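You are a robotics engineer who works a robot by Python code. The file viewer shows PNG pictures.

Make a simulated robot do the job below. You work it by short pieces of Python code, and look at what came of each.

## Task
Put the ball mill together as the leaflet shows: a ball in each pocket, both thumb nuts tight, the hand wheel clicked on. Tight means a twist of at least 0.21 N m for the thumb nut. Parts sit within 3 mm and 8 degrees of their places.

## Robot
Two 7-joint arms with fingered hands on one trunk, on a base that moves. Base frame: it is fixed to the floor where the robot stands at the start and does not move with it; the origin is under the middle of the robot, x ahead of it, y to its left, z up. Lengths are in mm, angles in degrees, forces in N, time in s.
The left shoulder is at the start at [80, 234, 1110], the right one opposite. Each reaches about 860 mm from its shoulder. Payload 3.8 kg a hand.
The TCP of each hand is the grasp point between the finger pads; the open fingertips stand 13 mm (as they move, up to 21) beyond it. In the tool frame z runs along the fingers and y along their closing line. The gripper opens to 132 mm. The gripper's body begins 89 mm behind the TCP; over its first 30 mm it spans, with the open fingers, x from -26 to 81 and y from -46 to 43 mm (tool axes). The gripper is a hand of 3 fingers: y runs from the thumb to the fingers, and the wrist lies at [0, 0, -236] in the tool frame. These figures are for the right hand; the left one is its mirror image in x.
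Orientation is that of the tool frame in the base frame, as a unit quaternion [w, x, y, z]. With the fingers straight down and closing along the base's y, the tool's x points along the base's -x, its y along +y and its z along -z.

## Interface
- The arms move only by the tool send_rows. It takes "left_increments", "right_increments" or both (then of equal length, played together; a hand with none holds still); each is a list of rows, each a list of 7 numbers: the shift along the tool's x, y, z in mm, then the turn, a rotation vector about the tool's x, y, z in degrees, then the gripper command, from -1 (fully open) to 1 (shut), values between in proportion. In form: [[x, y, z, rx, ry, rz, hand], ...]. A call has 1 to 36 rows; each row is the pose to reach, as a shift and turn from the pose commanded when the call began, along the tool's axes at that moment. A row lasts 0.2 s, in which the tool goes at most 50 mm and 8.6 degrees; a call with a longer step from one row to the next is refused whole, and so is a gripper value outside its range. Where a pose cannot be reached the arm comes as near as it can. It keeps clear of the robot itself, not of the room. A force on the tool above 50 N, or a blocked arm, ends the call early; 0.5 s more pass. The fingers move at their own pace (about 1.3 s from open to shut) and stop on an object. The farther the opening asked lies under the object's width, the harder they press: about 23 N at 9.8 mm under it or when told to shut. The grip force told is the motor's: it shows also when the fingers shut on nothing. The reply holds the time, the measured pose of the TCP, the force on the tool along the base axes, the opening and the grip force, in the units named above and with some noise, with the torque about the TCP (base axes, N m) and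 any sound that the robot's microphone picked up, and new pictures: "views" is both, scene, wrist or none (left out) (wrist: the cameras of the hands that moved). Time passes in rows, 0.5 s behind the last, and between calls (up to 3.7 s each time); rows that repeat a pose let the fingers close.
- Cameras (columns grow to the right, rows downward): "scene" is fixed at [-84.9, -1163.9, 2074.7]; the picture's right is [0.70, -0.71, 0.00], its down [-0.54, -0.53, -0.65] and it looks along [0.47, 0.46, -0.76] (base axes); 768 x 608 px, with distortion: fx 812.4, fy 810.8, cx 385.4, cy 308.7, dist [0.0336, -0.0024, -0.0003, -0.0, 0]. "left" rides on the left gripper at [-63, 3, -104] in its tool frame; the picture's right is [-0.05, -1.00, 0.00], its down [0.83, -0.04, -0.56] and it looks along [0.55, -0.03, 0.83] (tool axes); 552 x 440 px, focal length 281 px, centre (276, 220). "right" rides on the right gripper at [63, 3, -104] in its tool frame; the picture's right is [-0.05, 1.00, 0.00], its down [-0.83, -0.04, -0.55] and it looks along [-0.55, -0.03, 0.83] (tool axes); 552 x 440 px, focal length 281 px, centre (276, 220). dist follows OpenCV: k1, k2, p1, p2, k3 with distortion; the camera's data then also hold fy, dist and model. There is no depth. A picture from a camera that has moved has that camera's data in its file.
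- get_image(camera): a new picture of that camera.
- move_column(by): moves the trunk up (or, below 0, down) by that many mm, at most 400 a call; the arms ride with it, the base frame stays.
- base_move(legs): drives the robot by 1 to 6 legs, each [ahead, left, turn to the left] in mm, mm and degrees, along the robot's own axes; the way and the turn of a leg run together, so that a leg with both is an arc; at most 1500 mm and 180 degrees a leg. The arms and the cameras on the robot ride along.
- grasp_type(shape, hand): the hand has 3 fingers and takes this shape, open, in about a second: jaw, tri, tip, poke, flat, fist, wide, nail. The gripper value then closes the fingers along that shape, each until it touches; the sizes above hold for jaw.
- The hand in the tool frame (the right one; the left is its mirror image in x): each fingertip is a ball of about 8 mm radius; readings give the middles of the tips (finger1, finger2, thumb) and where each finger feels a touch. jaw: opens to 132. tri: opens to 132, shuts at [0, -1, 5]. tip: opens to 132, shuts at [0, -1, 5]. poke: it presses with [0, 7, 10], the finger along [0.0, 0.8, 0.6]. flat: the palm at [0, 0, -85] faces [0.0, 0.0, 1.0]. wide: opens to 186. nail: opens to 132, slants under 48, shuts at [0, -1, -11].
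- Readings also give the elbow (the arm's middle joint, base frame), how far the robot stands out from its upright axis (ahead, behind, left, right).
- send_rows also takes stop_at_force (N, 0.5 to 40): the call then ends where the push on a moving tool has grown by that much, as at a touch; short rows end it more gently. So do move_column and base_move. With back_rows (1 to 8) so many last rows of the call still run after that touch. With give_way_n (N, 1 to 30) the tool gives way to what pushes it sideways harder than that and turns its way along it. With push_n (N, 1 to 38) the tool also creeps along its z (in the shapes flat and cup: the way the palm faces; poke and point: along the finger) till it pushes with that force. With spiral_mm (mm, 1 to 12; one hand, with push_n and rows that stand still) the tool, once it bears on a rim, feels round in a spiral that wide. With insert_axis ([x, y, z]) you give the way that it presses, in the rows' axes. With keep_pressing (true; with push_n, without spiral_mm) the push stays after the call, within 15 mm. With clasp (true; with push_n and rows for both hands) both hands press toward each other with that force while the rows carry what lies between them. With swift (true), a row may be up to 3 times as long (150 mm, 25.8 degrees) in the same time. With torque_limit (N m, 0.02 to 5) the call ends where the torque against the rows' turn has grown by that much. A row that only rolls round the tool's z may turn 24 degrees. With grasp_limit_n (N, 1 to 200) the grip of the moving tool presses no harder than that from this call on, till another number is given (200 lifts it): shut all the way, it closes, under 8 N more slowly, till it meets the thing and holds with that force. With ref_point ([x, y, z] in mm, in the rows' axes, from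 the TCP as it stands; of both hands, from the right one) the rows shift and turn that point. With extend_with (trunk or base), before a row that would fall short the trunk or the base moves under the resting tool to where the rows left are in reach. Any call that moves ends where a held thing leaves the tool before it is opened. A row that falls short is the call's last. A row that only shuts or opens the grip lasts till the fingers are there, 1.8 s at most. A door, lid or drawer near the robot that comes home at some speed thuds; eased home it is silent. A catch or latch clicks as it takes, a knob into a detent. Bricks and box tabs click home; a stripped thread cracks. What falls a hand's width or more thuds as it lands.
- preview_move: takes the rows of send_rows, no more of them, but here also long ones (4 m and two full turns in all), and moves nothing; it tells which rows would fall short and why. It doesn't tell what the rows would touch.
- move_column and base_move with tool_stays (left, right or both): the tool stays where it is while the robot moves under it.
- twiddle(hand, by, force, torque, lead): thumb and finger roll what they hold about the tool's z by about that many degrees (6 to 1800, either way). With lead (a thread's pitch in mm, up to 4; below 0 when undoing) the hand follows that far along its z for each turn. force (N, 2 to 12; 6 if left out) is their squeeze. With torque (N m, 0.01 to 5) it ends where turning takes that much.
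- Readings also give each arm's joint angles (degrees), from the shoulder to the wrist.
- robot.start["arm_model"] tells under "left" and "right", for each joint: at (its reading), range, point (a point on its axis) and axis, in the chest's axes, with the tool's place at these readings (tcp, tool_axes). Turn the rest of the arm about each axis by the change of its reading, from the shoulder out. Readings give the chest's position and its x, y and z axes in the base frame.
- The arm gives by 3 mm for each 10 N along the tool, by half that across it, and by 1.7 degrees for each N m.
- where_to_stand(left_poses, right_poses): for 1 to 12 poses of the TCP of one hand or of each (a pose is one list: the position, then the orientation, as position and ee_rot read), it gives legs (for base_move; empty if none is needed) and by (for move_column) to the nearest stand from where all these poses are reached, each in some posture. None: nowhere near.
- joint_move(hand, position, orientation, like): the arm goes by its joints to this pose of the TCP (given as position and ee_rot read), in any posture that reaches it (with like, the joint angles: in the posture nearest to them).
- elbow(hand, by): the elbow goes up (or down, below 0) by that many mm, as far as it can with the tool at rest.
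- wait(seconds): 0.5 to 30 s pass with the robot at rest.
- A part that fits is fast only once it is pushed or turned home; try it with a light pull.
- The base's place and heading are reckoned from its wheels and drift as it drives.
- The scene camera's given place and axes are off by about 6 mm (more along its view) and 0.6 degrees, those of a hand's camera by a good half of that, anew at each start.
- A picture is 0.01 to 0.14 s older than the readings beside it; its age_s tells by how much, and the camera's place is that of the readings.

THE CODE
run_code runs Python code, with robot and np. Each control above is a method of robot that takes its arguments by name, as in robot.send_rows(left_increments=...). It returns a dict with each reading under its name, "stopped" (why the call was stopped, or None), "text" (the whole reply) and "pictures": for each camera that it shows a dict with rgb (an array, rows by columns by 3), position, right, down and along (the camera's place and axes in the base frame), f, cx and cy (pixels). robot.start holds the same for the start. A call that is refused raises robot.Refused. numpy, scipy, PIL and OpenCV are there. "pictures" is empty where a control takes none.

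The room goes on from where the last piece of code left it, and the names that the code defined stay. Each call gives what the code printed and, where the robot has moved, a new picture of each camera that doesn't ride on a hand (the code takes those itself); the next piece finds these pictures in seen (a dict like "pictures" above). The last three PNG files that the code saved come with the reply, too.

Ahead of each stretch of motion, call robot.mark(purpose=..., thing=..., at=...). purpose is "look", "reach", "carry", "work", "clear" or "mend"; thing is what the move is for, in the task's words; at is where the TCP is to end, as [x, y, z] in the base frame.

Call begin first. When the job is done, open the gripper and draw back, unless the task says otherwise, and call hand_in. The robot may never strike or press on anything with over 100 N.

Request:
begin()

```text
The code runs in /workdir/runs/start0.
time: 0.0
left_position: [438.4, -9.9, 986.1]
left_ee_rot: [0.0, 0.0, 1.0, 0.0]
left_wrist_force: [-0.3, 0.6, 0.6]
left_ft_torque: [-0.02, -0.01, 0.04]
left_finger_gap: 131.9
left_grasp_force: 0.0
left_shape: jaw
left_fingertips: [[-12.8, 74.4, 4.7], [11.5, 73.7, 5.1], [-0.1, -74.5, 5.1]]
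left_joint angles: [113.9, 37.2, -59.1, 98.7, -83.0, 104.9, -2.1]
left_elbow: [400.1, 275.4, 1144.6]
right_position: [288.3, -417.9, 1115.3]
right_ee_rot: [0.001, 0.001, 1.0, 0.0]
right_wrist_force: [0.3, 0.8, -0.2]
right_ft_torque: [-0.04, 0.0, 0.0]
right_finger_gap: 131.9
right_grasp_force: 0.0
right_shape: jaw
right_fingertips: [[12.4, 74.7, 5.1], [-11.4, 73.6, 4.9], [-0.2, -74.7, 3.8]]
right_joint angles: [65.6, 146.7, -29.6, 116.2, -40.5, 91.2, 101.1]
right_elbow: [-7.4, -454.8, 1325.3]
trunk travel left (down, up): [-400.0, 82.0]
robot x, y, heading: [0.0, -2.1, -0.1]
stands out: [527.0, 280.0, 335.0, 528.0]
chest position: [33.6, 0.4, 1100.7]
chest axes: [[0.9148, 0.0, -0.4039], [0.0, 1.0, 0.0], [0.4039, 0.0, 0.9148]]
at 0 s; pictures: scene
```

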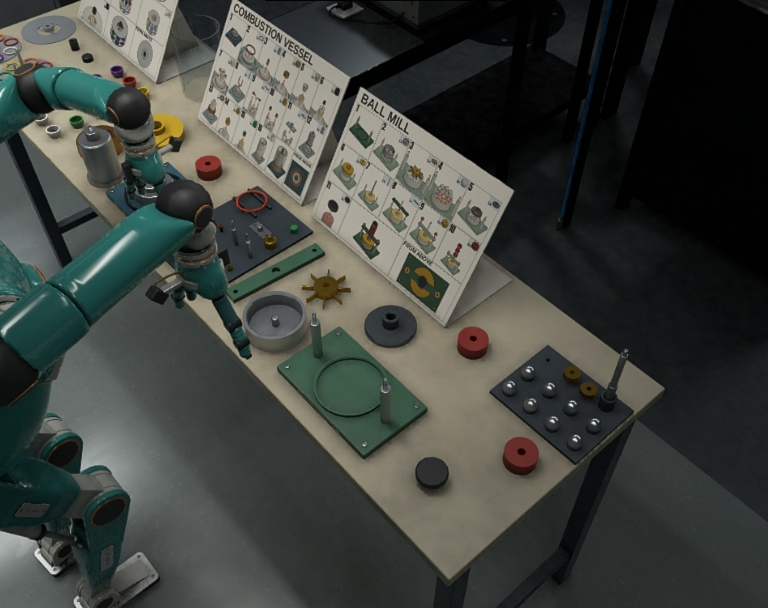

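```python
import numpy as np, cv2, json
from PIL import Image
print(robot.start.keys())
for k,v in robot.start.items():
    if k not in ('pictures','text'): print(k, v)
P={}
for c in ['scene','left','right']:
    r=robot.get_image(camera=c)
    P[c]=r['pictures'][c]
    print({k:v for k,v in P[c].items() if k!='rgb'})
im=P['scene']['rgb']
Image.fromarray(im[80:330,300:530]).resize((1150,1250),Image.LANCZOS).save('leaf.png')
Image.fromarray(P['left']['rgb']).resize((1104,880),Image.LANCZOS).save('l.png')
Image.fromarray(P['right']['rgb']).resize((1104,880),Image.LANCZOS).save('r.png')
```

```text
dict_keys(['stopped', 'text', 'time', 'left_position', 'left_ee_rot', 'left_wrist_force', 'left_ft_torque', 'left_finger_gap', 'left_grasp_force', 'left_shape', 'left_fingertips', 'left_joint angles', 'left_elbow', 'right_position', 'right_ee_rot', 'right_wrist_force', 'right_ft_torque', 'right_finger_gap', 'right_grasp_force', 'right_shape', 'right_fingertips', 'right_joint angles', 'right_elbow', 'trunk travel left (down, up)', 'robot x, y, heading', 'stands out', 'chest position', 'chest axes', 'pictures', 'arm_model'])
stopped None
time 0.0
left_position [438.4, -9.9, 986.1]
left_ee_rot [0.0, 0.0, 1.0, 0.0]
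left_wrist_force [-0.3, 0.6, 0.6]
left_ft_torque [-0.02, -0.01, 0.04]
left_finger_gap 131.9
left_grasp_force 0.0
left_shape jaw
left_fingertips [[-12.8, 74.4, 4.7], [11.5, 73.7, 5.1], [-0.1, -74.5, 5.1]]
left_joint angles [113.9, 37.2, -59.1, 98.7, -83.0, 104.9, -2.1]
left_elbow [400.1, 275.4, 1144.6]
right_position [288.3, -417.9, 1115.3]
right_ee_rot [0.001, 0.001, 1.0, 0.0]
right_wrist_force [0.3, 0.8, -0.2]
right_ft_torque [-0.04, 0.0, 0.0]
right_finger_gap 131.9
right_grasp_force 0.0
right_shape jaw
right_fingertips [[12.4, 74.7, 5.1], [-11.4, 73.6, 4.9], [-0.2, -74.7, 3.8]]
right_joint angles [65.6, 146.7, -29.6, 116.2, -40.5, 91.2, 101.1]
right_elbow [-7.4, -454.8, 1325.3]
trunk travel left (down, up) [-400.0, 82.0]
robot x, y, heading [0.0, -2.1, -0.1]
stands out [527.0, 280.0, 335.0, 528.0]
chest position [33.6, 0.4, 1100.7]
chest axes [[0.9148, 0.0, -0.4039], [0.0, 1.0, 0.0], [0.4039, 0.0, 0.9148]]
arm_model {'left': {'at': [113.9, 37.15, -59.06, 98.72, -82.96, 104.92, -2.11], 'range': [[-66.0, 170.0], [-23.0, 147.0], [-147.0, 147.0], [2.0, 144.0], [-164.0, 164.0], [-115.0, 115.0], [-172.0, 172.0]], 'point': [[20.0, 173.9, 0.0], [38.6, 234.4, 27.4], [121.8, 255.1, 72.3], [317.4, 275.4, 186.8], [336.0, 185.4, 225.6], [321.5, -10.0, 276.2], [343.7, -10.0, 225.9]], 'axis': [[0.0, -0.9553, -0.2955], [-0.4052, -0.2702, 0.8734], [-0.8593, -0.2136, -0.4647], [0.508, -0.2509, -0.824], [0.0716, 0.9656, -0.2499], [0.9142, 0.0367, 0.4037], [-0.404, 0.0, 0.9148]], 'slides': [False, False, False, False, False, False, False], 'tcp': [417.0, -10.0, 60.0], 'tool_axes': [[-0.9148, 0.0001, -0.404], [0.0001, 1.0, 0.0], [0.404, 0.0, -0.9148]]}, 'right': {'at': [65.62, 146.68, -29.58, 116.2, -40.53, 91.17, 101.08], 'range': [[-66.0, 170.0], [-23.0, 147.0], [-147.0, 147.0], [2.0, 144.0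], [-164.0, 164.0], [-115.0, 115.0], [-172.0, 172.0]], 'point': [[20.0, -173.9, 0.0], [38.6, -239.4, 11.4], [-17.4, -303.2, 57.8], [-127.3, -455.4, 186.5], [-48.8, -456.2, 248.0], [131.2, -417.7, 332.2], [153.4, -417.6, 281.9]], 'axis': [[0.0, -0.9553, 0.2955], [-0.4128, -0.2692, -0.8702], [-0.5792, -0.6597, 0.4788], [-0.4076, 0.7431, 0.5307], [0.8892, 0.1906, 0.416], [-0.1746, 0.9817, -0.0765], [0.4047, 0.0008, -0.9144]], 'slides': [False, False, False, False, False, False, False], 'tcp': [226.8, -417.5, 116.0], 'tool_axes': [[-0.9144, 0.0015, -0.4047], [0.0011, 1.0, 0.0013], [0.4047, 0.0008, -0.9144]]}}
{'position': array([  -84.9, -1163.9,  2074.7]), 'right': array([ 0.7   , -0.7142,  0.    ]), 'down': array([-0.5415, -0.5308, -0.6519]), 'along': array([ 0.4656,  0.4563, -0.7583]), 'f': 812.4, 'cx': 385.4, 'cy': 308.7, 'fy': 810.8, 'dist': array([ 0.0336, -0.0024, -0.0003, -0.    ,  0.    ]), 'model': 'radial', 'age_s': 0.111}
{'position': array([ 500.7,   -5.7, 1092.8]), 'right': array([ 0.0527, -0.9987, -0.0015]), 'down': array([-0.8301, -0.0446,  0.5558]), 'along': array([-0.5551, -0.028 , -0.8314]), 'f': 280.6, 'cx': 276.0, 'cy': 220.0, 'age_s': 0.125}
{'position': array([ 224.8, -415. , 1220.1]), 'right': array([5.360e-02, 9.986e-01, 6.000e-04]), 'down': array([ 0.8294, -0.0449,  0.5569]), 'along': array([ 0.5561, -0.0293, -0.8306]), 'f': 280.6, 'cx': 276.0, 'cy': 220.0, 'age_s': 0.121}
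at 0 s; pictures: leaf.png, l.png, r.png
```

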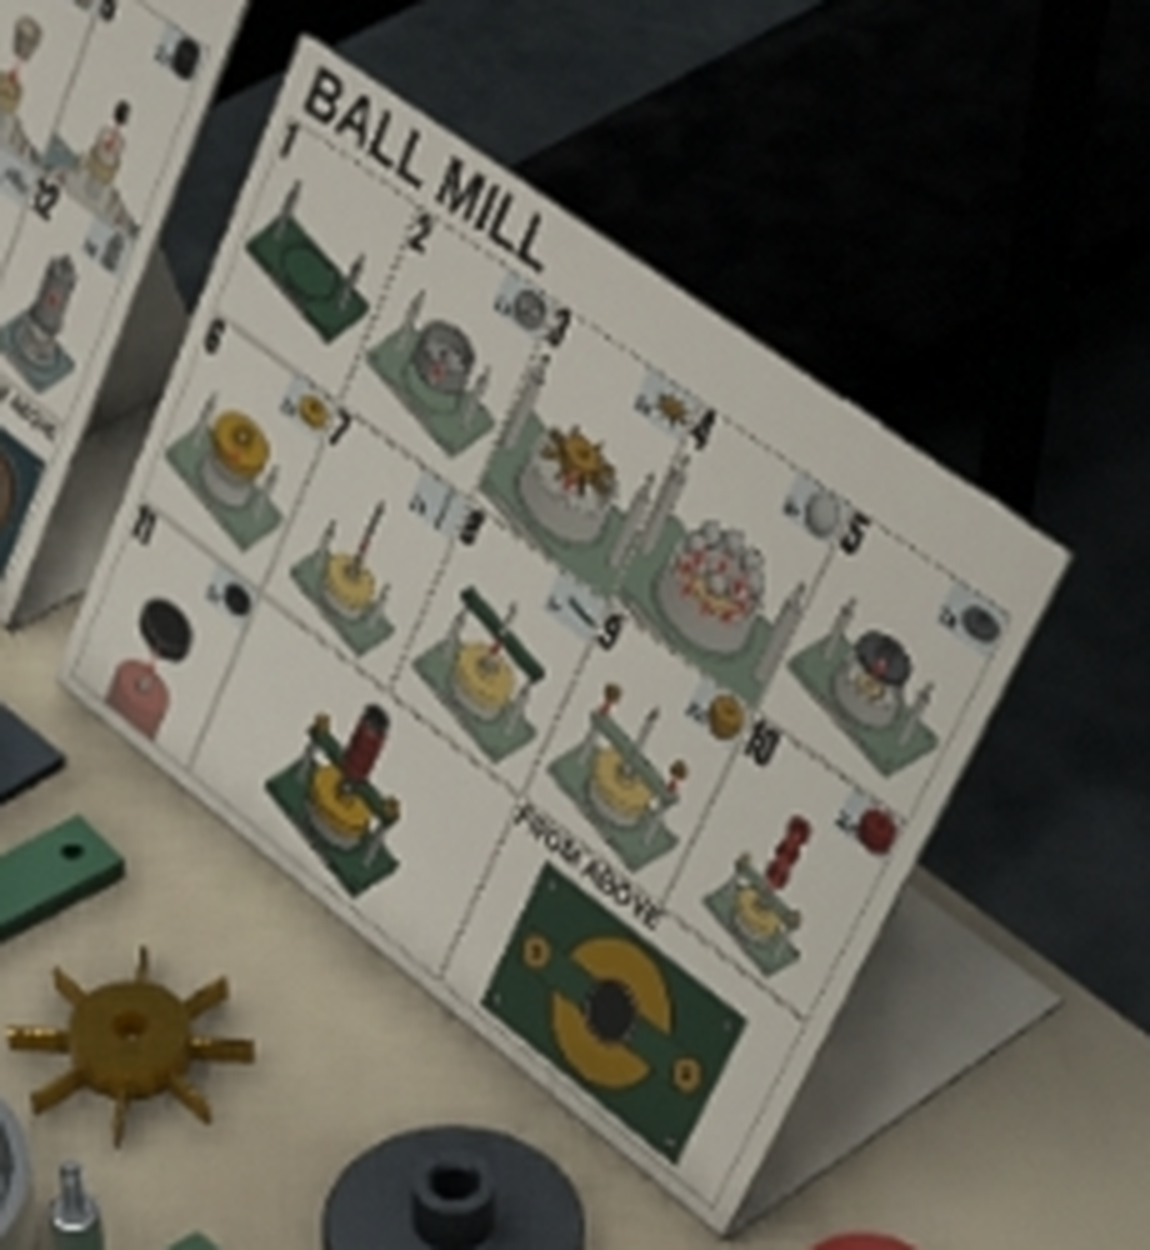

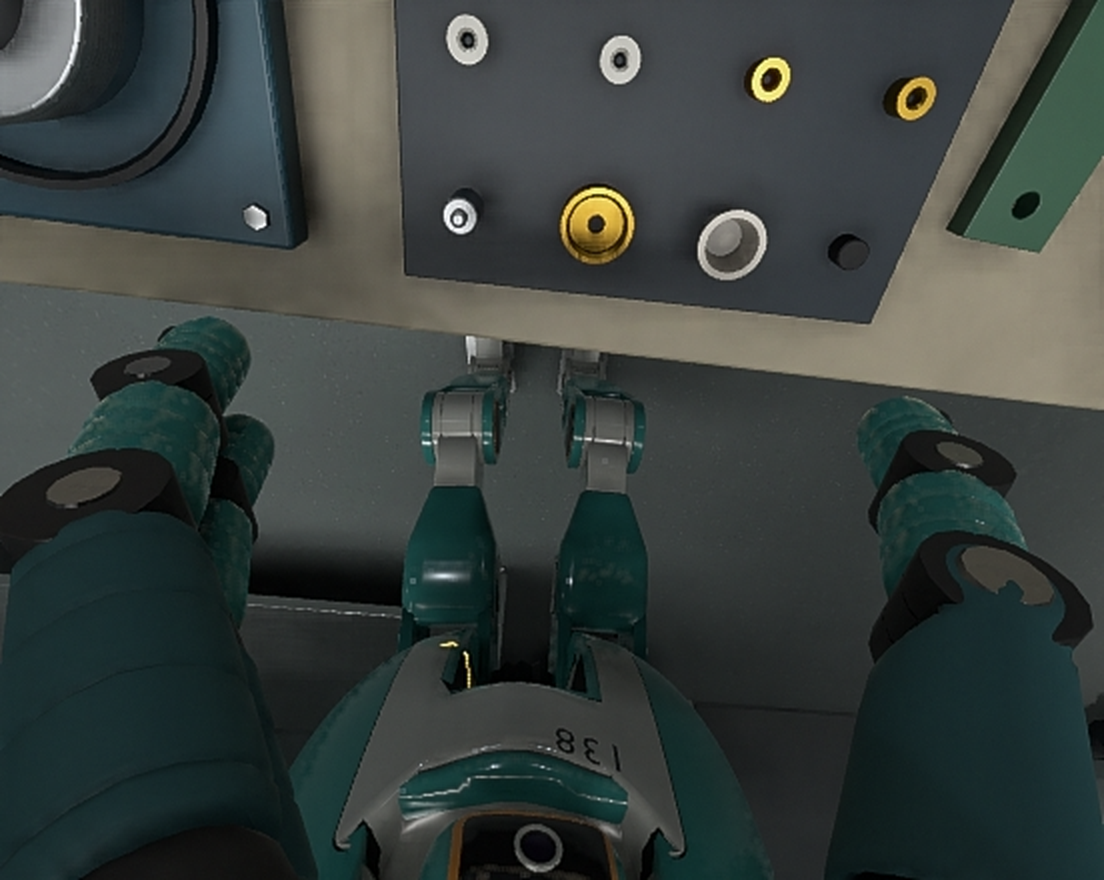

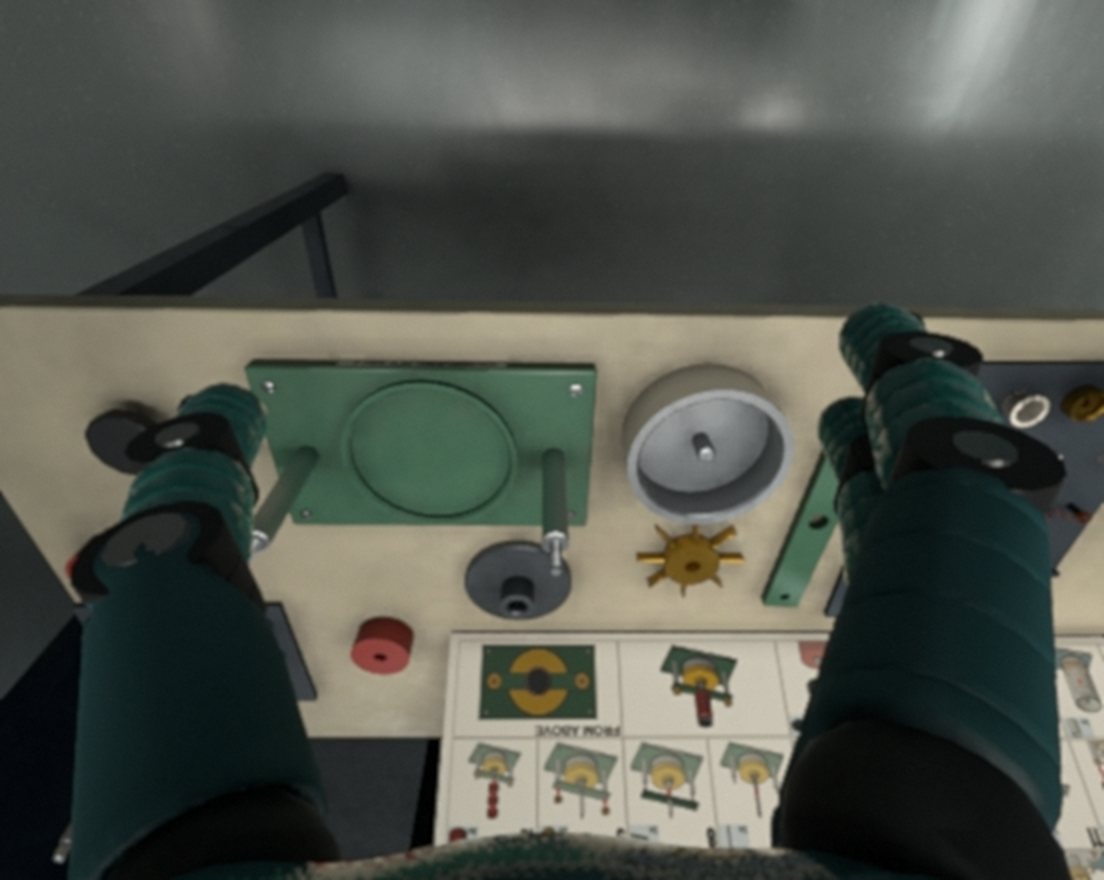

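```python
def avg(cam,n=8):
    ims=[];p=None
    for i in range(n):
        p=robot.get_image(camera=cam)['pictures'][cam]; ims.append(p['rgb'].astype(float))
    p=dict(p); p['rgb']=np.clip(np.mean(ims,0),0,255).astype(np.uint8); return p
def crop(p,x0,y0,x1,y1,s,name,grid=True,gamma=1.0):
    im=p['rgb'] if isinstance(p,dict) else p
    c=im[y0:y1,x0:x1]
    if gamma!=1.0: c=(255*(c/255.)**gamma).astype(np.uint8)
    c=cv2.resize(c,None,fx=s,fy=s,interpolation=cv2.INTER_CUBIC)
    c=np.ascontiguousarray(c)
    if grid:
        st=10 if s>=6 else (20 if s>=3 else 50)
        for x in range((x0//st+1)*st,x1,st):
            X=int((x-x0+0.5)*s); cv2.line(c,(X,0),(X,8),(255,255,0),1); cv2.putText(c,str(x),(X-12,20),0,0.4,(255,255,0),1)
        for y in range((y0//st+1)*st,y1,st):
            Y=int((y-y0+0.5)*s); cv2.line(c,(0,Y),(8,Y),(255,255,0),1); cv2.putText(c,str(y),(10,Y+4),0,0.4,(255,255,0),1)
    Image.fromarray(c).save(name)
S0=avg('scene',16); R0=avg('right',8); L0=avg('left',8)
print(robot.get_image(camera='scene').get('time'))
crop(S0,210,230,450,470,5,'a.png',gamma=0.8)
crop(S0,400,310,660,510,5,'b.png',gamma=0.8)
crop(S0,0,0,300,290,4,'c.png',gamma=0.8)
```

```text
None
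at 0 s; pictures: a.png, b.png, c.png
```

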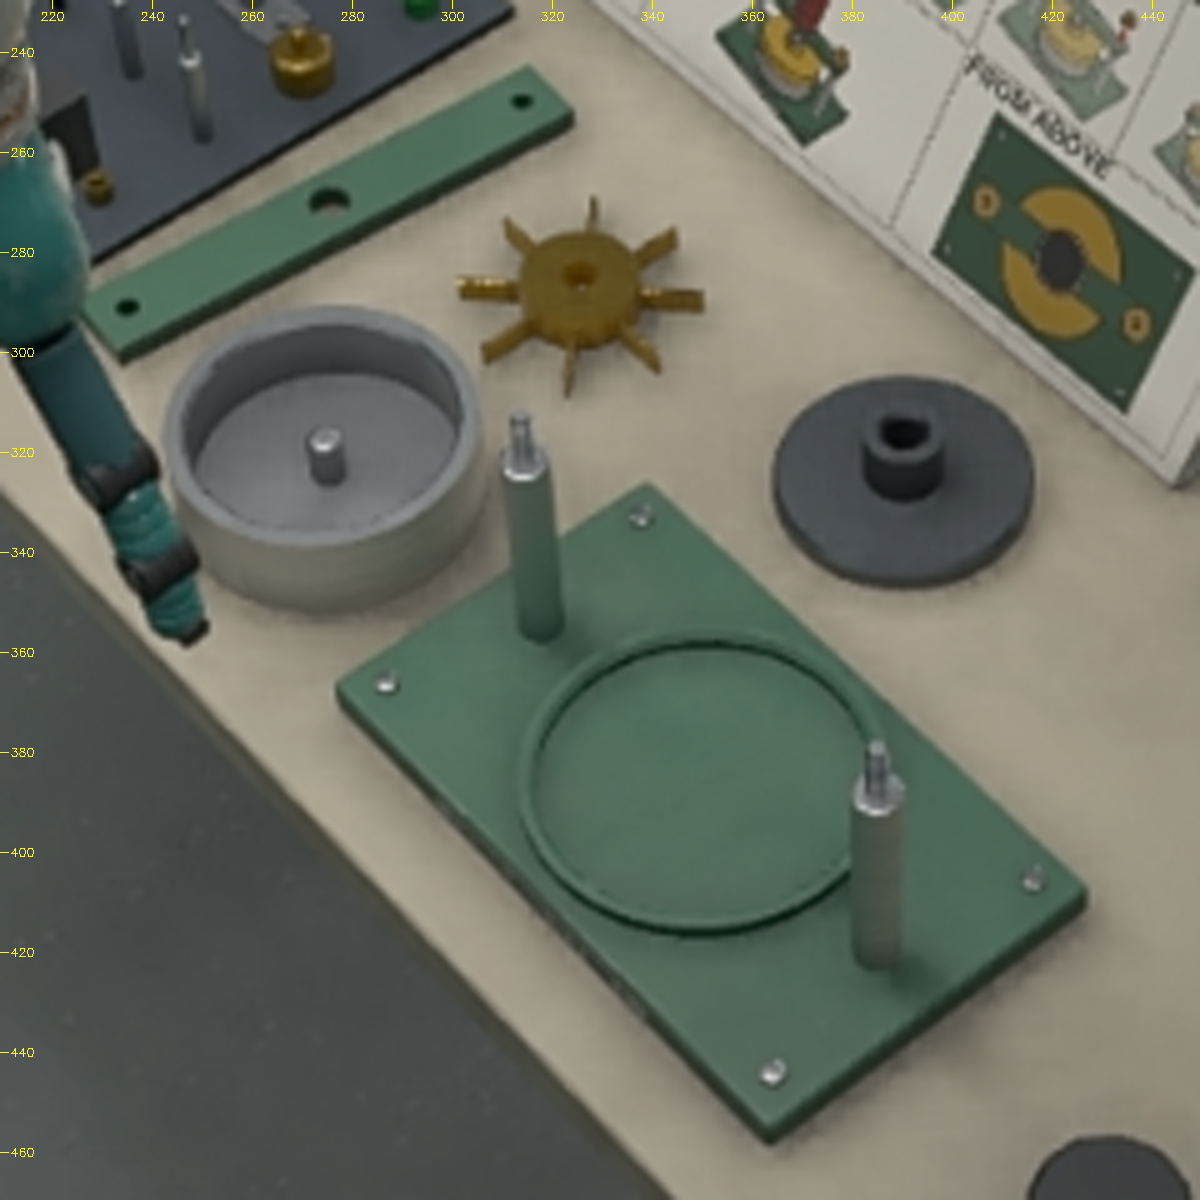

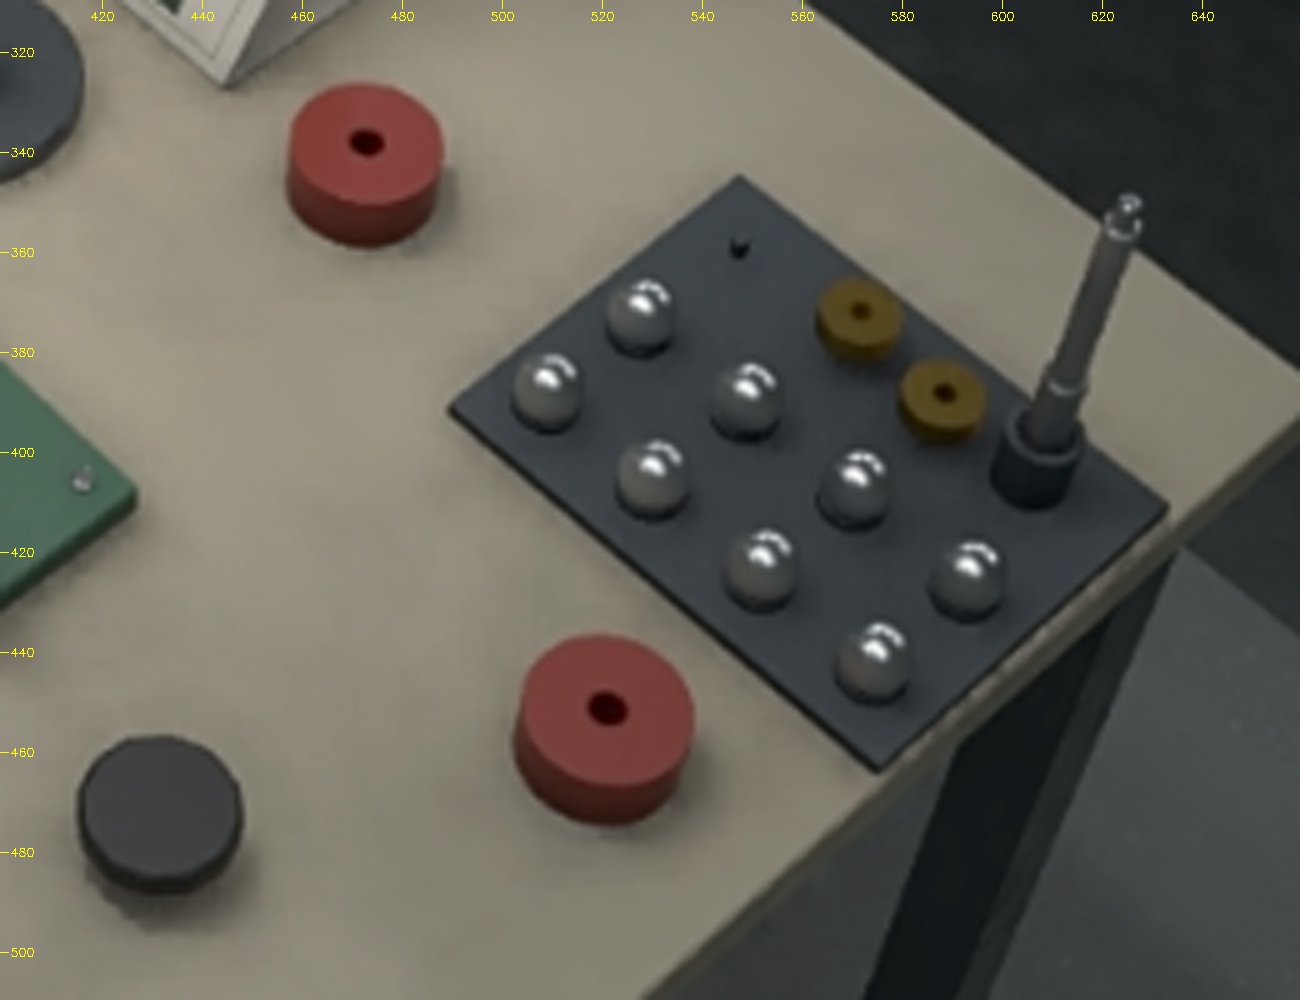

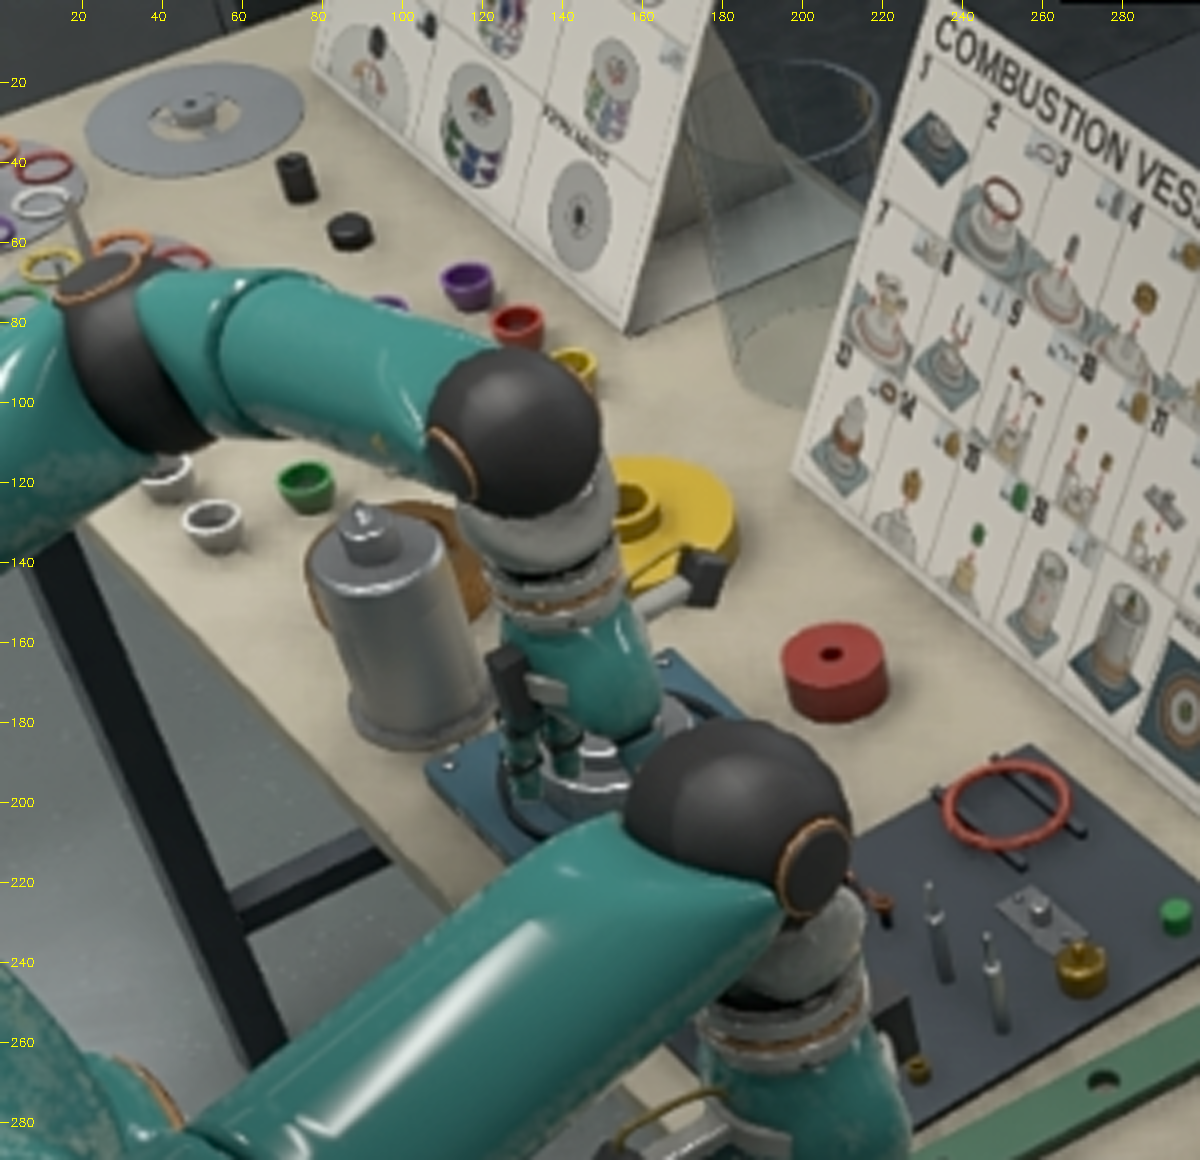

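```python
src=np.float32([[300+303/5,80+35/5],[300+1072/5,80+553/5],[300+722/5,80+1235/5],[300+62/5,80+680/5]])-0.5
W,H=1500,1200
M=cv2.getPerspectiveTransform(src,np.float32([[0,0],[W,0],[W,H],[0,H]]))
w=cv2.warpPerspective(S0['rgb'],M,(W,H),flags=cv2.INTER_LANCZOS4)
Image.fromarray(w).save('a.png')
crop(dict(rgb=R0['rgb']),100,140,450,440,4,'b.png')
```

```text
at 0 s; pictures: a.png, b.png
```

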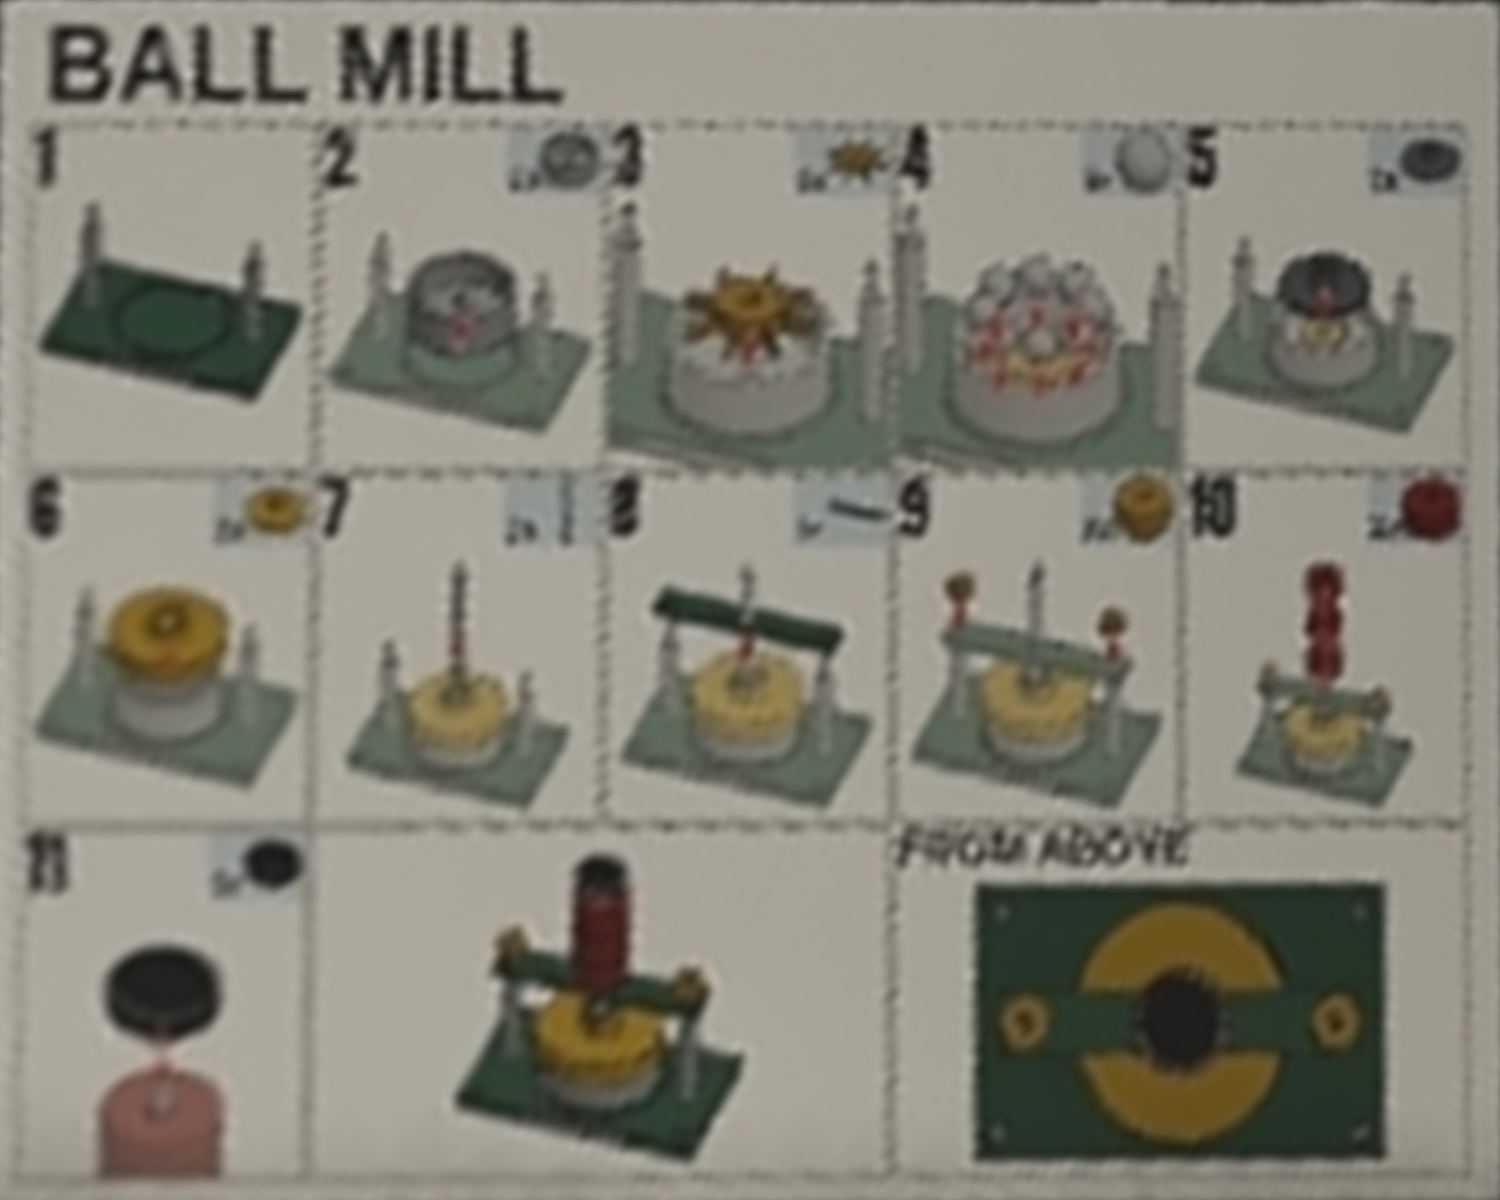

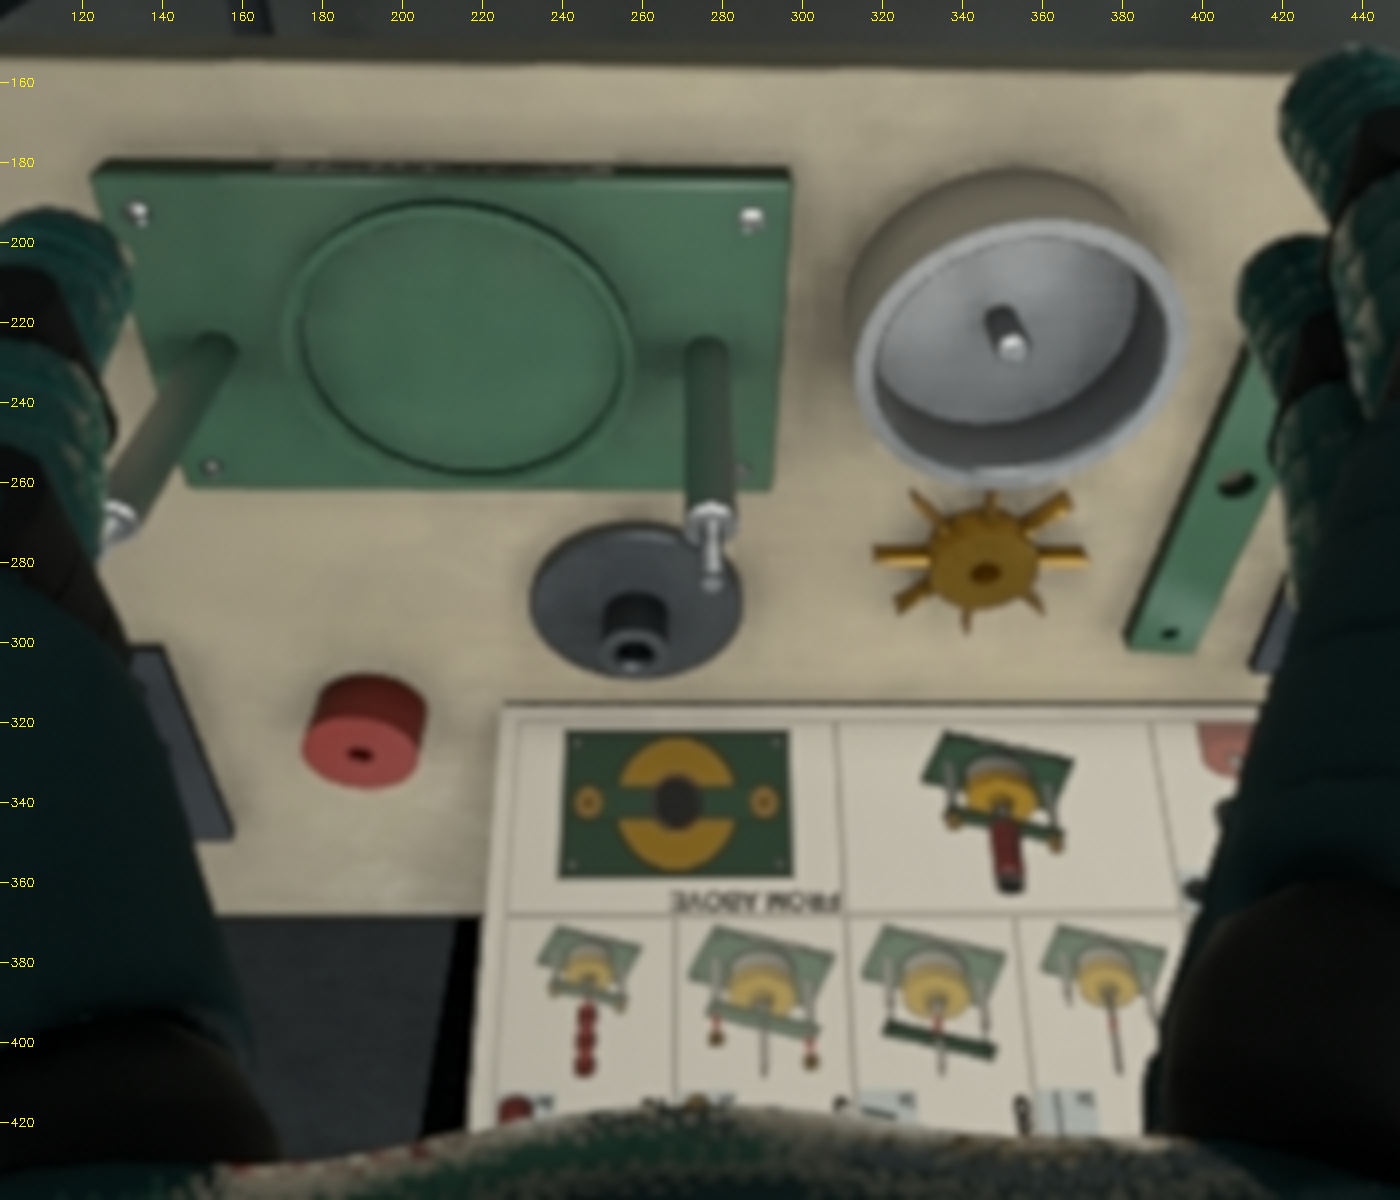

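```python
from scipy.spatial.transform import Rotation as Rot
from scipy.optimize import least_squares
np.set_printoptions(precision=2,suppress=True,linewidth=150)
def ray(p,u,v):
    x=(u-p['cx'])/p['f']; y=(v-p['cy'])/p.get('fy',p['f'])
    if 'dist' in p:
        k=p['dist']; x0,y0=x,y
        for i in range(8):
            r2=x*x+y*y; rad=1+k[0]*r2+k[1]*r2*r2+k[4]*r2**3
            dx=2*k[2]*x*y+k[3]*(r2+2*x*x); dy=k[2]*(r2+2*y*y)+2*k[3]*x*y
            x=(x0-dx)/rad; y=(y0-dy)/rad
    d=x*np.array(p['right'])+y*np.array(p['down'])+np.array(p['along'])
    return np.array(p['position'],float), d/np.linalg.norm(d)
def proj(p,X):
    X=np.asarray(X,float); d=X-np.array(p['position'])
    z=d@np.array(p['along']); x=d@np.array(p['right'])/z; y=d@np.array(p['down'])/z
    if 'dist' in p:
        k=p['dist']; r2=x*x+y*y; rad=1+k[0]*r2+k[1]*r2*r2+k[4]*r2**3
        x,y=x*rad+2*k[2]*x*y+k[3]*(r2+2*x*x), y*rad+k[2]*(r2+2*y*y)+2*k[3]*x*y
    return np.stack([p['cx']+p['f']*x,p['cy']+p.get('fy',p['f'])*y],-1)
def onz(p,u,v,z):
    o,d=ray(p,u,v); return o+d*(z-o[2])/d[2]
def tri(*obs):
    A=np.zeros((3,3));b=np.zeros(3);rs=[]
    for p,u,v in obs:
        o,d=ray(p,u,v); Q=np.eye(3)-np.outer(d,d); A+=Q;b+=Q@o; rs.append((o,Q))
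    X=np.linalg.solve(A,b); return X,np.array([np.linalg.norm(Q@(X-o)) for o,Q in rs])
sa=lambda X,Y:(210+X/5,230+Y/5); sb=lambda X,Y:(400+X/5,310+Y/5); sc=lambda X,Y:(X/4,Y/4); rb=lambda X,Y:(100+X/4,140+Y/4)
F={'boltNL':(sa(387,684),rb(752,218)),'boltFR':(sa(1033,880),rb(212,466)),'boltNR':(sa(772,1073),rb(138,212)),
'bowlpin':(sa(325,440),rb(1012,347)),'star':(sa(580,273),rb(985,573)),'disc':(sa(903,430),rb(634,652)),'barC':(sa(329,200),rb(1237,484)),'barF':(sa(522,101),rb(1170,633)),
'postL':(sa(520,418),rb(712,583)),'postLsh':(sa(524,460),rb(712,520)),'w1':(sb(366,142),rb(360,754)),'plateNL':(sa(337,686),rb(792,182)),'plateFL':(sa(648,482),rb(772,490)),'plateFR':(sa(1088,892),rb(188,488)),'plateNR':(sa(770,1128),rb(92,176)),
'trayNL':(sb(447,408),rb(163,646)),'trayFL':(sb(740,175),rb(234,836)),'leaf':(sb(225,88),rb(503,704))}
for k,(a,b) in F.items():
    X,e=tri((S0,*a),(R0,*b)); print(k,X,e)
```

```text
boltNL [ 425.5  -407.08  863.36] [4.59 4.59]
boltFR [ 529.86 -637.15  864.22] [3.6 3.6]
boltNR [ 408.56 -627.19  865.96] [3.48 3.48]
bowlpin [ 482.93 -307.92  870.9 ] [5.03 5.03]
star [ 622.44 -302.46  854.31] [4.26 4.26]
disc [ 639.66 -467.39  878.3 ] [3.81 3.81]
barC [ 586.32 -187.6   839.51] [4.45 4.45]
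barF [ 680.95 -203.2   842.76] [3.26 3.26]
postL [ 488.51 -424.85  978.24] [3.33 3.33]
postLsh [ 488.16 -424.19  952.71] [4.66 4.66]
w1 [ 713.11 -613.39  873.55] [2.54 2.54]
plateNL [ 413.29 -392.39  860.25] [4.54 4.54]
plateFL [ 565.44 -401.23  854.5 ] [4.1 4.1]
plateFR [ 542.54 -652.82  861.35] [2.45 2.45]
plateNR [ 394.65 -640.46  862.86] [3.08 3.08]
trayNL [ 653.96 -704.3   850.77] [2.5 2.5]
trayFL [ 815.47 -715.34  851.46] [2.39 2.39]
leaf [ 712.74 -544.6   846.95] [2.77 2.77]
at 0 s; pictures: none, as the robot has not moved
```

```python
def adj(p,dp,dr):
    q=dict(p); R=Rot.from_rotvec(np.radians(dr)).as_matrix()
    q['position']=np.array(p['position'])+dp
    for k in('right','down','along'): q[k]=R@np.array(p[k])
    return q
names=list(F)
X0=np.array([tri((S0,*F[k][0]),(R0,*F[k][1]))[0] for k in names])
def res(x):
    S=adj(S0,x[0:3],x[3:6]); Rr=adj(R0,x[6:9],x[9:12]); zt=x[12]; X=x[13:].reshape(-1,3)
    r=[x[0:3]/6,x[3:6]/0.5,x[6:9]/2.5,x[9:12]/0.3]
    for i,k in enumerate(names):
        r.append((proj(S,X[i])-F[k][0])/0.5); r.append((proj(Rr,X[i])-F[k][1])/0.6)
    g=lambda k:X[names.index(k)]
    r.append(np.array([g('boltNL')[2]-g('boltFR')[2],g('boltNR')[2]-g('boltFR')[2],g('barC')[2]-g('barF')[2],g('plateNL')[2]-g('plateFR')[2],g('plateFL')[2]-g('plateFR')[2],g('plateNR')[2]-g('plateFR')[2],g('trayNL')[2]-g('trayFL')[2],g('trayNL')[2]-zt-4,g('barC')[2]-zt-10])/np.array([.3]*7+[2,3]))
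    # thumb tip of right hand in the scene picture
    th=np.array([288.3,-417.9,1115.3])+np.array([0.2,-74.7,-3.8])
    r.append((proj(S,th)-np.array(sa(180,612)))/1.5)
    return np.concatenate(r)
x=least_squares(res,np.r_[np.zeros(12),845,X0.ravel()]).x
print(x[:13]); print(np.abs(res(x)).max(), res(x)[-2:])
for k,X in zip(names,x[13:].reshape(-1,3)): print(k,X)
Sc=adj(S0,x[0:3],x[3:6]); zt=x[12]
print('thumb',proj(S0,np.array([288.5,-492.6,1111.5])),sa(180,612))
for k,(uv,h) in dict(lid=((157.5,124),45),w3=(sc(831,654),30),w2=(sb(608,708),30),wheel=(sb(160,805),35),nut1=(sb(861,311),20),nut2=(sb(944,393),20),spb=(sb(1032,475),4),
  b1=(sb(548,395),17),b2=(sb(653,481),17),b3=(sb(761,571),17),b4=(sb(873,665),17),b5=(sb(641,318),17),b6=(sb(746,402),17),b7=(sb(855,490),17),b8=(sb(967,581),17),barN=(sa(127,307),10),
  edge1=(sa(0,490),0),edge2=(sa(675,1198),0),edgeR=(sb(650,990),0),leafL=((300+62/5,80+680/5),0)).items():
    print(k,onz(Sc,*uv,zt+h))
print('leaf top', tri((Sc,300+1072/5,80+553/5),(R0,*rb(470,1130))))
```

```text
[ -1.25   4.1    0.37  -0.21   0.17   0.4   -1.35   1.68   0.98   0.4    0.08  -0.04 847.3 ]
1.3359257147714518 [-1.  -0.4]
boltNL [ 418.8  -404.02  863.48]
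boltFR [ 523.65 -632.79  863.49]
boltNR [ 403.56 -623.53  863.5 ]
bowlpin [ 471.43 -308.66  878.24]
star [ 606.72 -304.18  864.11]
disc [ 628.79 -464.34  881.96]
barC [ 564.99 -197.51  858.03]
barF [ 659.25 -210.33  858.03]
postL [ 478.19 -423.09  982.52]
postLsh [ 478.27 -422.29  956.5 ]
w1 [ 703.92 -608.59  874.74]
plateNL [ 406.79 -389.28  860.03]
plateFL [ 554.22 -399.58  860.02]
plateFR [ 536.44 -648.41  860.04]
plateNR [ 389.82 -636.88  860.05]
trayNL [ 646.56 -699.21  850.97]
trayFL [ 807.37 -709.51  851.  ]
leaf [ 702.5  -540.43  849.29]
thumb [238.89 355.22] (246.0, 352.4)
lid [656.38 334.95 892.3 ]
w3 [661.25 152.2  877.3 ]
w2 [ 575.15 -826.56  877.3 ]
wheel [ 439.66 -746.49  882.3 ]
nut1 [ 776.42 -785.04  867.3 ]
nut2 [ 767.79 -827.88  867.3 ]
spb [ 771.89 -866.74  851.3 ]
b1 [ 668.59 -726.72  864.3 ]
b2 [ 665.99 -776.52  864.3 ]
b3 [ 662.9 -826.4  864.3]
b4 [ 659.59 -876.46  864.3 ]
b5 [ 719.27 -729.11  864.3 ]
b6 [ 716.47 -779.07  864.3 ]
b7 [ 713.38 -829.38  864.3 ]
b8 [ 710.12 -879.42  864.3 ]
barN [ 470.51 -184.2   857.3 ]
edge1 [ 380.8  -216.56  847.3 ]
edge2 [ 352.98 -627.92  847.3 ]
edgeR [ 518.39 -894.02  847.3 ]
leafL [ 733.09 -120.65  847.3 ]
leaf top (array([ 890.45, -539.88, 1015.44]), array([50.61, 50.61]))
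at 0 s; pictures: none, as the robot has not moved
```

```python
Rc=adj(R0,x[6:9],x[9:12]); X_BA=x.copy()
from scipy.ndimage import map_coordinates, gaussian_filter
def circ(c,r,n=90,a0=0,a1=360):
    t=np.radians(np.linspace(a0,a1,n)); return np.stack([c[0]+r*np.cos(t),c[1]+r*np.sin(t),np.full(n,c[2])],-1)
def overlay(p,curves,box,s,name,gamma=0.8,pts=()):
    x0,y0,x1,y1=box
    c=p['rgb'][y0:y1,x0:x1]; c=(255*(c/255.)**gamma).astype(np.uint8)
    c=np.ascontiguousarray(cv2.resize(c,None,fx=s,fy=s,interpolation=cv2.INTER_CUBIC))
    cols=[(255,0,0),(0,255,255),(255,255,0),(255,0,255),(0,255,0),(80,120,255)]
    for i,C in enumerate(curves):
        uv=(proj(p,C)-[x0,y0])*s
        for q in uv.reshape(-1,2):
            if np.all(np.abs(q)<1e4): cv2.circle(c,(int(round(q[0]-.5)),int(round(q[1]-.5))),1,cols[i%6],-1)
    for X in pts:
        q=(proj(p,X)-[x0,y0])*s; cv2.drawMarker(c,(int(q[0]),int(q[1])),(255,0,0),0,12,1)
    Image.fromarray(c).save(name)
def fitpts(obs,c0,r0,fixz=None,fixr=None):
    # obs: list of (p,[(u,v)...]) points on a level circle
    def f(v):
        z=v[2] if fixz is None else fixz; r=v[3] if fixr is None else fixr
        return np.array([np.linalg.norm(onz(p,u,w,z)[:2]-v[:2])-r for p,L in obs for u,w in L]+[1e-3*(v[2]-z),1e-3*(v[3]-r)])
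    s=least_squares(f,np.r_[c0,r0]); return s.x,np.sqrt(np.mean(s.fun**2))
print('bowl outer',fitpts([(Sc,[sa(164,430),sa(325,305),sa(484,420),sa(320,547)]),(Rc,[rb(853,375),rb(1050,218),rb(1187,330),rb(1000,487)])],[470,-308,890],60))
print('bowl inner',fitpts([(Sc,[sa(183,430),sa(325,322),sa(463,420),sa(320,527)]),(Rc,[rb(874,370),rb(1050,235),rb(1168,330),rb(1000,468)])],[470,-308,890],52))
print('ring inner',fitpts([(Sc,[sa(535,780),sa(705,641),sa(700,919)]),(Rc,[rb(299,320),rb(445,213),rb(623,360),rb(480,474)])],[470,-518,863],62))
print('disc',fitpts([(Sc,[sa(774,475),sa(903,376),sa(1035,475),sa(903,575)]),(Rc,[rb(531,603),rb(742,603),rb(636,680),rb(636,532)])],[630,-464,860],50))
print('dischub',fitpts([(Sc,[sa(863,432),sa(944,432),sa(903,462),sa(903,402)]),(Rc,[rb(602,652),rb(668,652),rb(634,629)])],[630,-464,880],16))
print('starhub',fitpts([(Sc,[sa(520,275),sa(641,275),sa(580,229),sa(580,320)]),(Rc,[rb(929,573),rb(1040,570),rb(985,610)])],[606,-304,864],24))
print('star tips',[np.linalg.norm(onz(Sc,*sa(*q),858)[:2]-[606.7,-304.2]) for q in [(459,282),(703,293),(678,230),(483,350),(594,198),(568,395)]])
print('w1',fitpts([(Sc,[sb(290,143),sb(444,146),sb(366,84),sb(366,203)]),(Rc,[rb(302,750),rb(420,755),rb(362,788),rb(360,721)])],[704,-608,875],28))
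print('w2',fitpts([(Sc,[sb(521,708),sb(694,712),sb(605,634),sb(608,784)])],[575,-826,875],28,fixz=875))
print('wheel',fitpts([(Sc,[sb(78,808),sb(243,808),sb(160,735),sb(160,880)])],[440,-746,880],28,fixz=875))
print('nut',fitpts([(Sc,[sb(818,313),sb(903,313),sb(861,277),sb(861,348)])],[776,-785,866],15,fixz=866))
print('ball d', 72/5*((np.array([666,-776,864])-Sc['position'])@Sc['along'])/812)
# spindle heights
base=np.array([771.9,-866.7]); 
for nm,uv in dict(holder=sb(1044,432),step=sb(1066,385),sh=sb(1122,222),top=sb(1130,203)).items():
    zs=np.arange(850,1100,0.5); d=[np.linalg.norm(proj(Sc,[*base,z])-uv) for z in zs]; print(nm,zs[np.argmin(d)],min(d))
qd=[0,0,1,0]
print(robot.where_to_stand(right_poses=[[772,-867,960]+qd,[710,-879,865]+qd,[768,-828,865]+qd,[472,-518,880]+qd,[472,-518,1130]+qd,[440,-746,870]+qd],left_poses=[[656,335,885]+qd,[661,152,865]+qd,[472,-518,1100]+qd,[472,-518,920]+qd])['text'])
print(robot.where_to_stand(right_poses=[[772,-867,960]+qd,[710,-879,865]+qd,[768,-828,865]+qd,[472,-518,880]+qd,[472,-518,1130]+qd,[440,-746,870]+qd])['text'])
```

```text
bowl outer (array([ 472.55, -308.37,  887.3 ,   60.66]), np.float64(0.19430544258390675))
bowl inner (array([ 472.27, -307.34,  886.24,   52.66]), np.float64(0.9805324886538173))
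ring inner (array([ 471.79, -518.18,  864.77,   61.74]), np.float64(0.4826186374171239))
disc (array([ 629.71, -464.6 ,  855.83,   50.25]), np.float64(0.3897837043245293))
dischub (array([ 629.32, -464.21,  880.83,   15.15]), np.float64(0.2081359539769258))
starhub (array([ 606.67, -304.56,  864.  ,   24.62]), np.float64(0.2801875761905655))
star tips [np.float64(49.09515645640949), np.float64(49.58467558534158), np.float64(48.322261367448455), np.float64(51.307646861687296), np.float64(47.561346468539334), np.float64(58.92484734243578)]
w1 (array([ 704.51, -608.65,  874.73,   28.51]), np.float64(0.8660802188384515))
w2 (array([ 576.24, -825.74,  875.  ,   29.  ]), np.float64(0.014614160411238804))
wheel (array([ 442.55, -744.46,  875.  ,   27.12]), np.float64(0.15221164702154255))
nut (array([ 776.75, -784.78,  866.  ,   15.85]), np.float64(0.28328161177098876))
ball d 25.59848611441791
holder 877.5 0.7723226910945374
step 907.5 0.08232975734062635
sh 1000.5 0.8116580114307933
top 1011.0 0.6413777524513844
legs: None
by: None
legs: [[150.0, -525.0, 0.0]]
by: 0.0
at 0 s; pictures: scene
```

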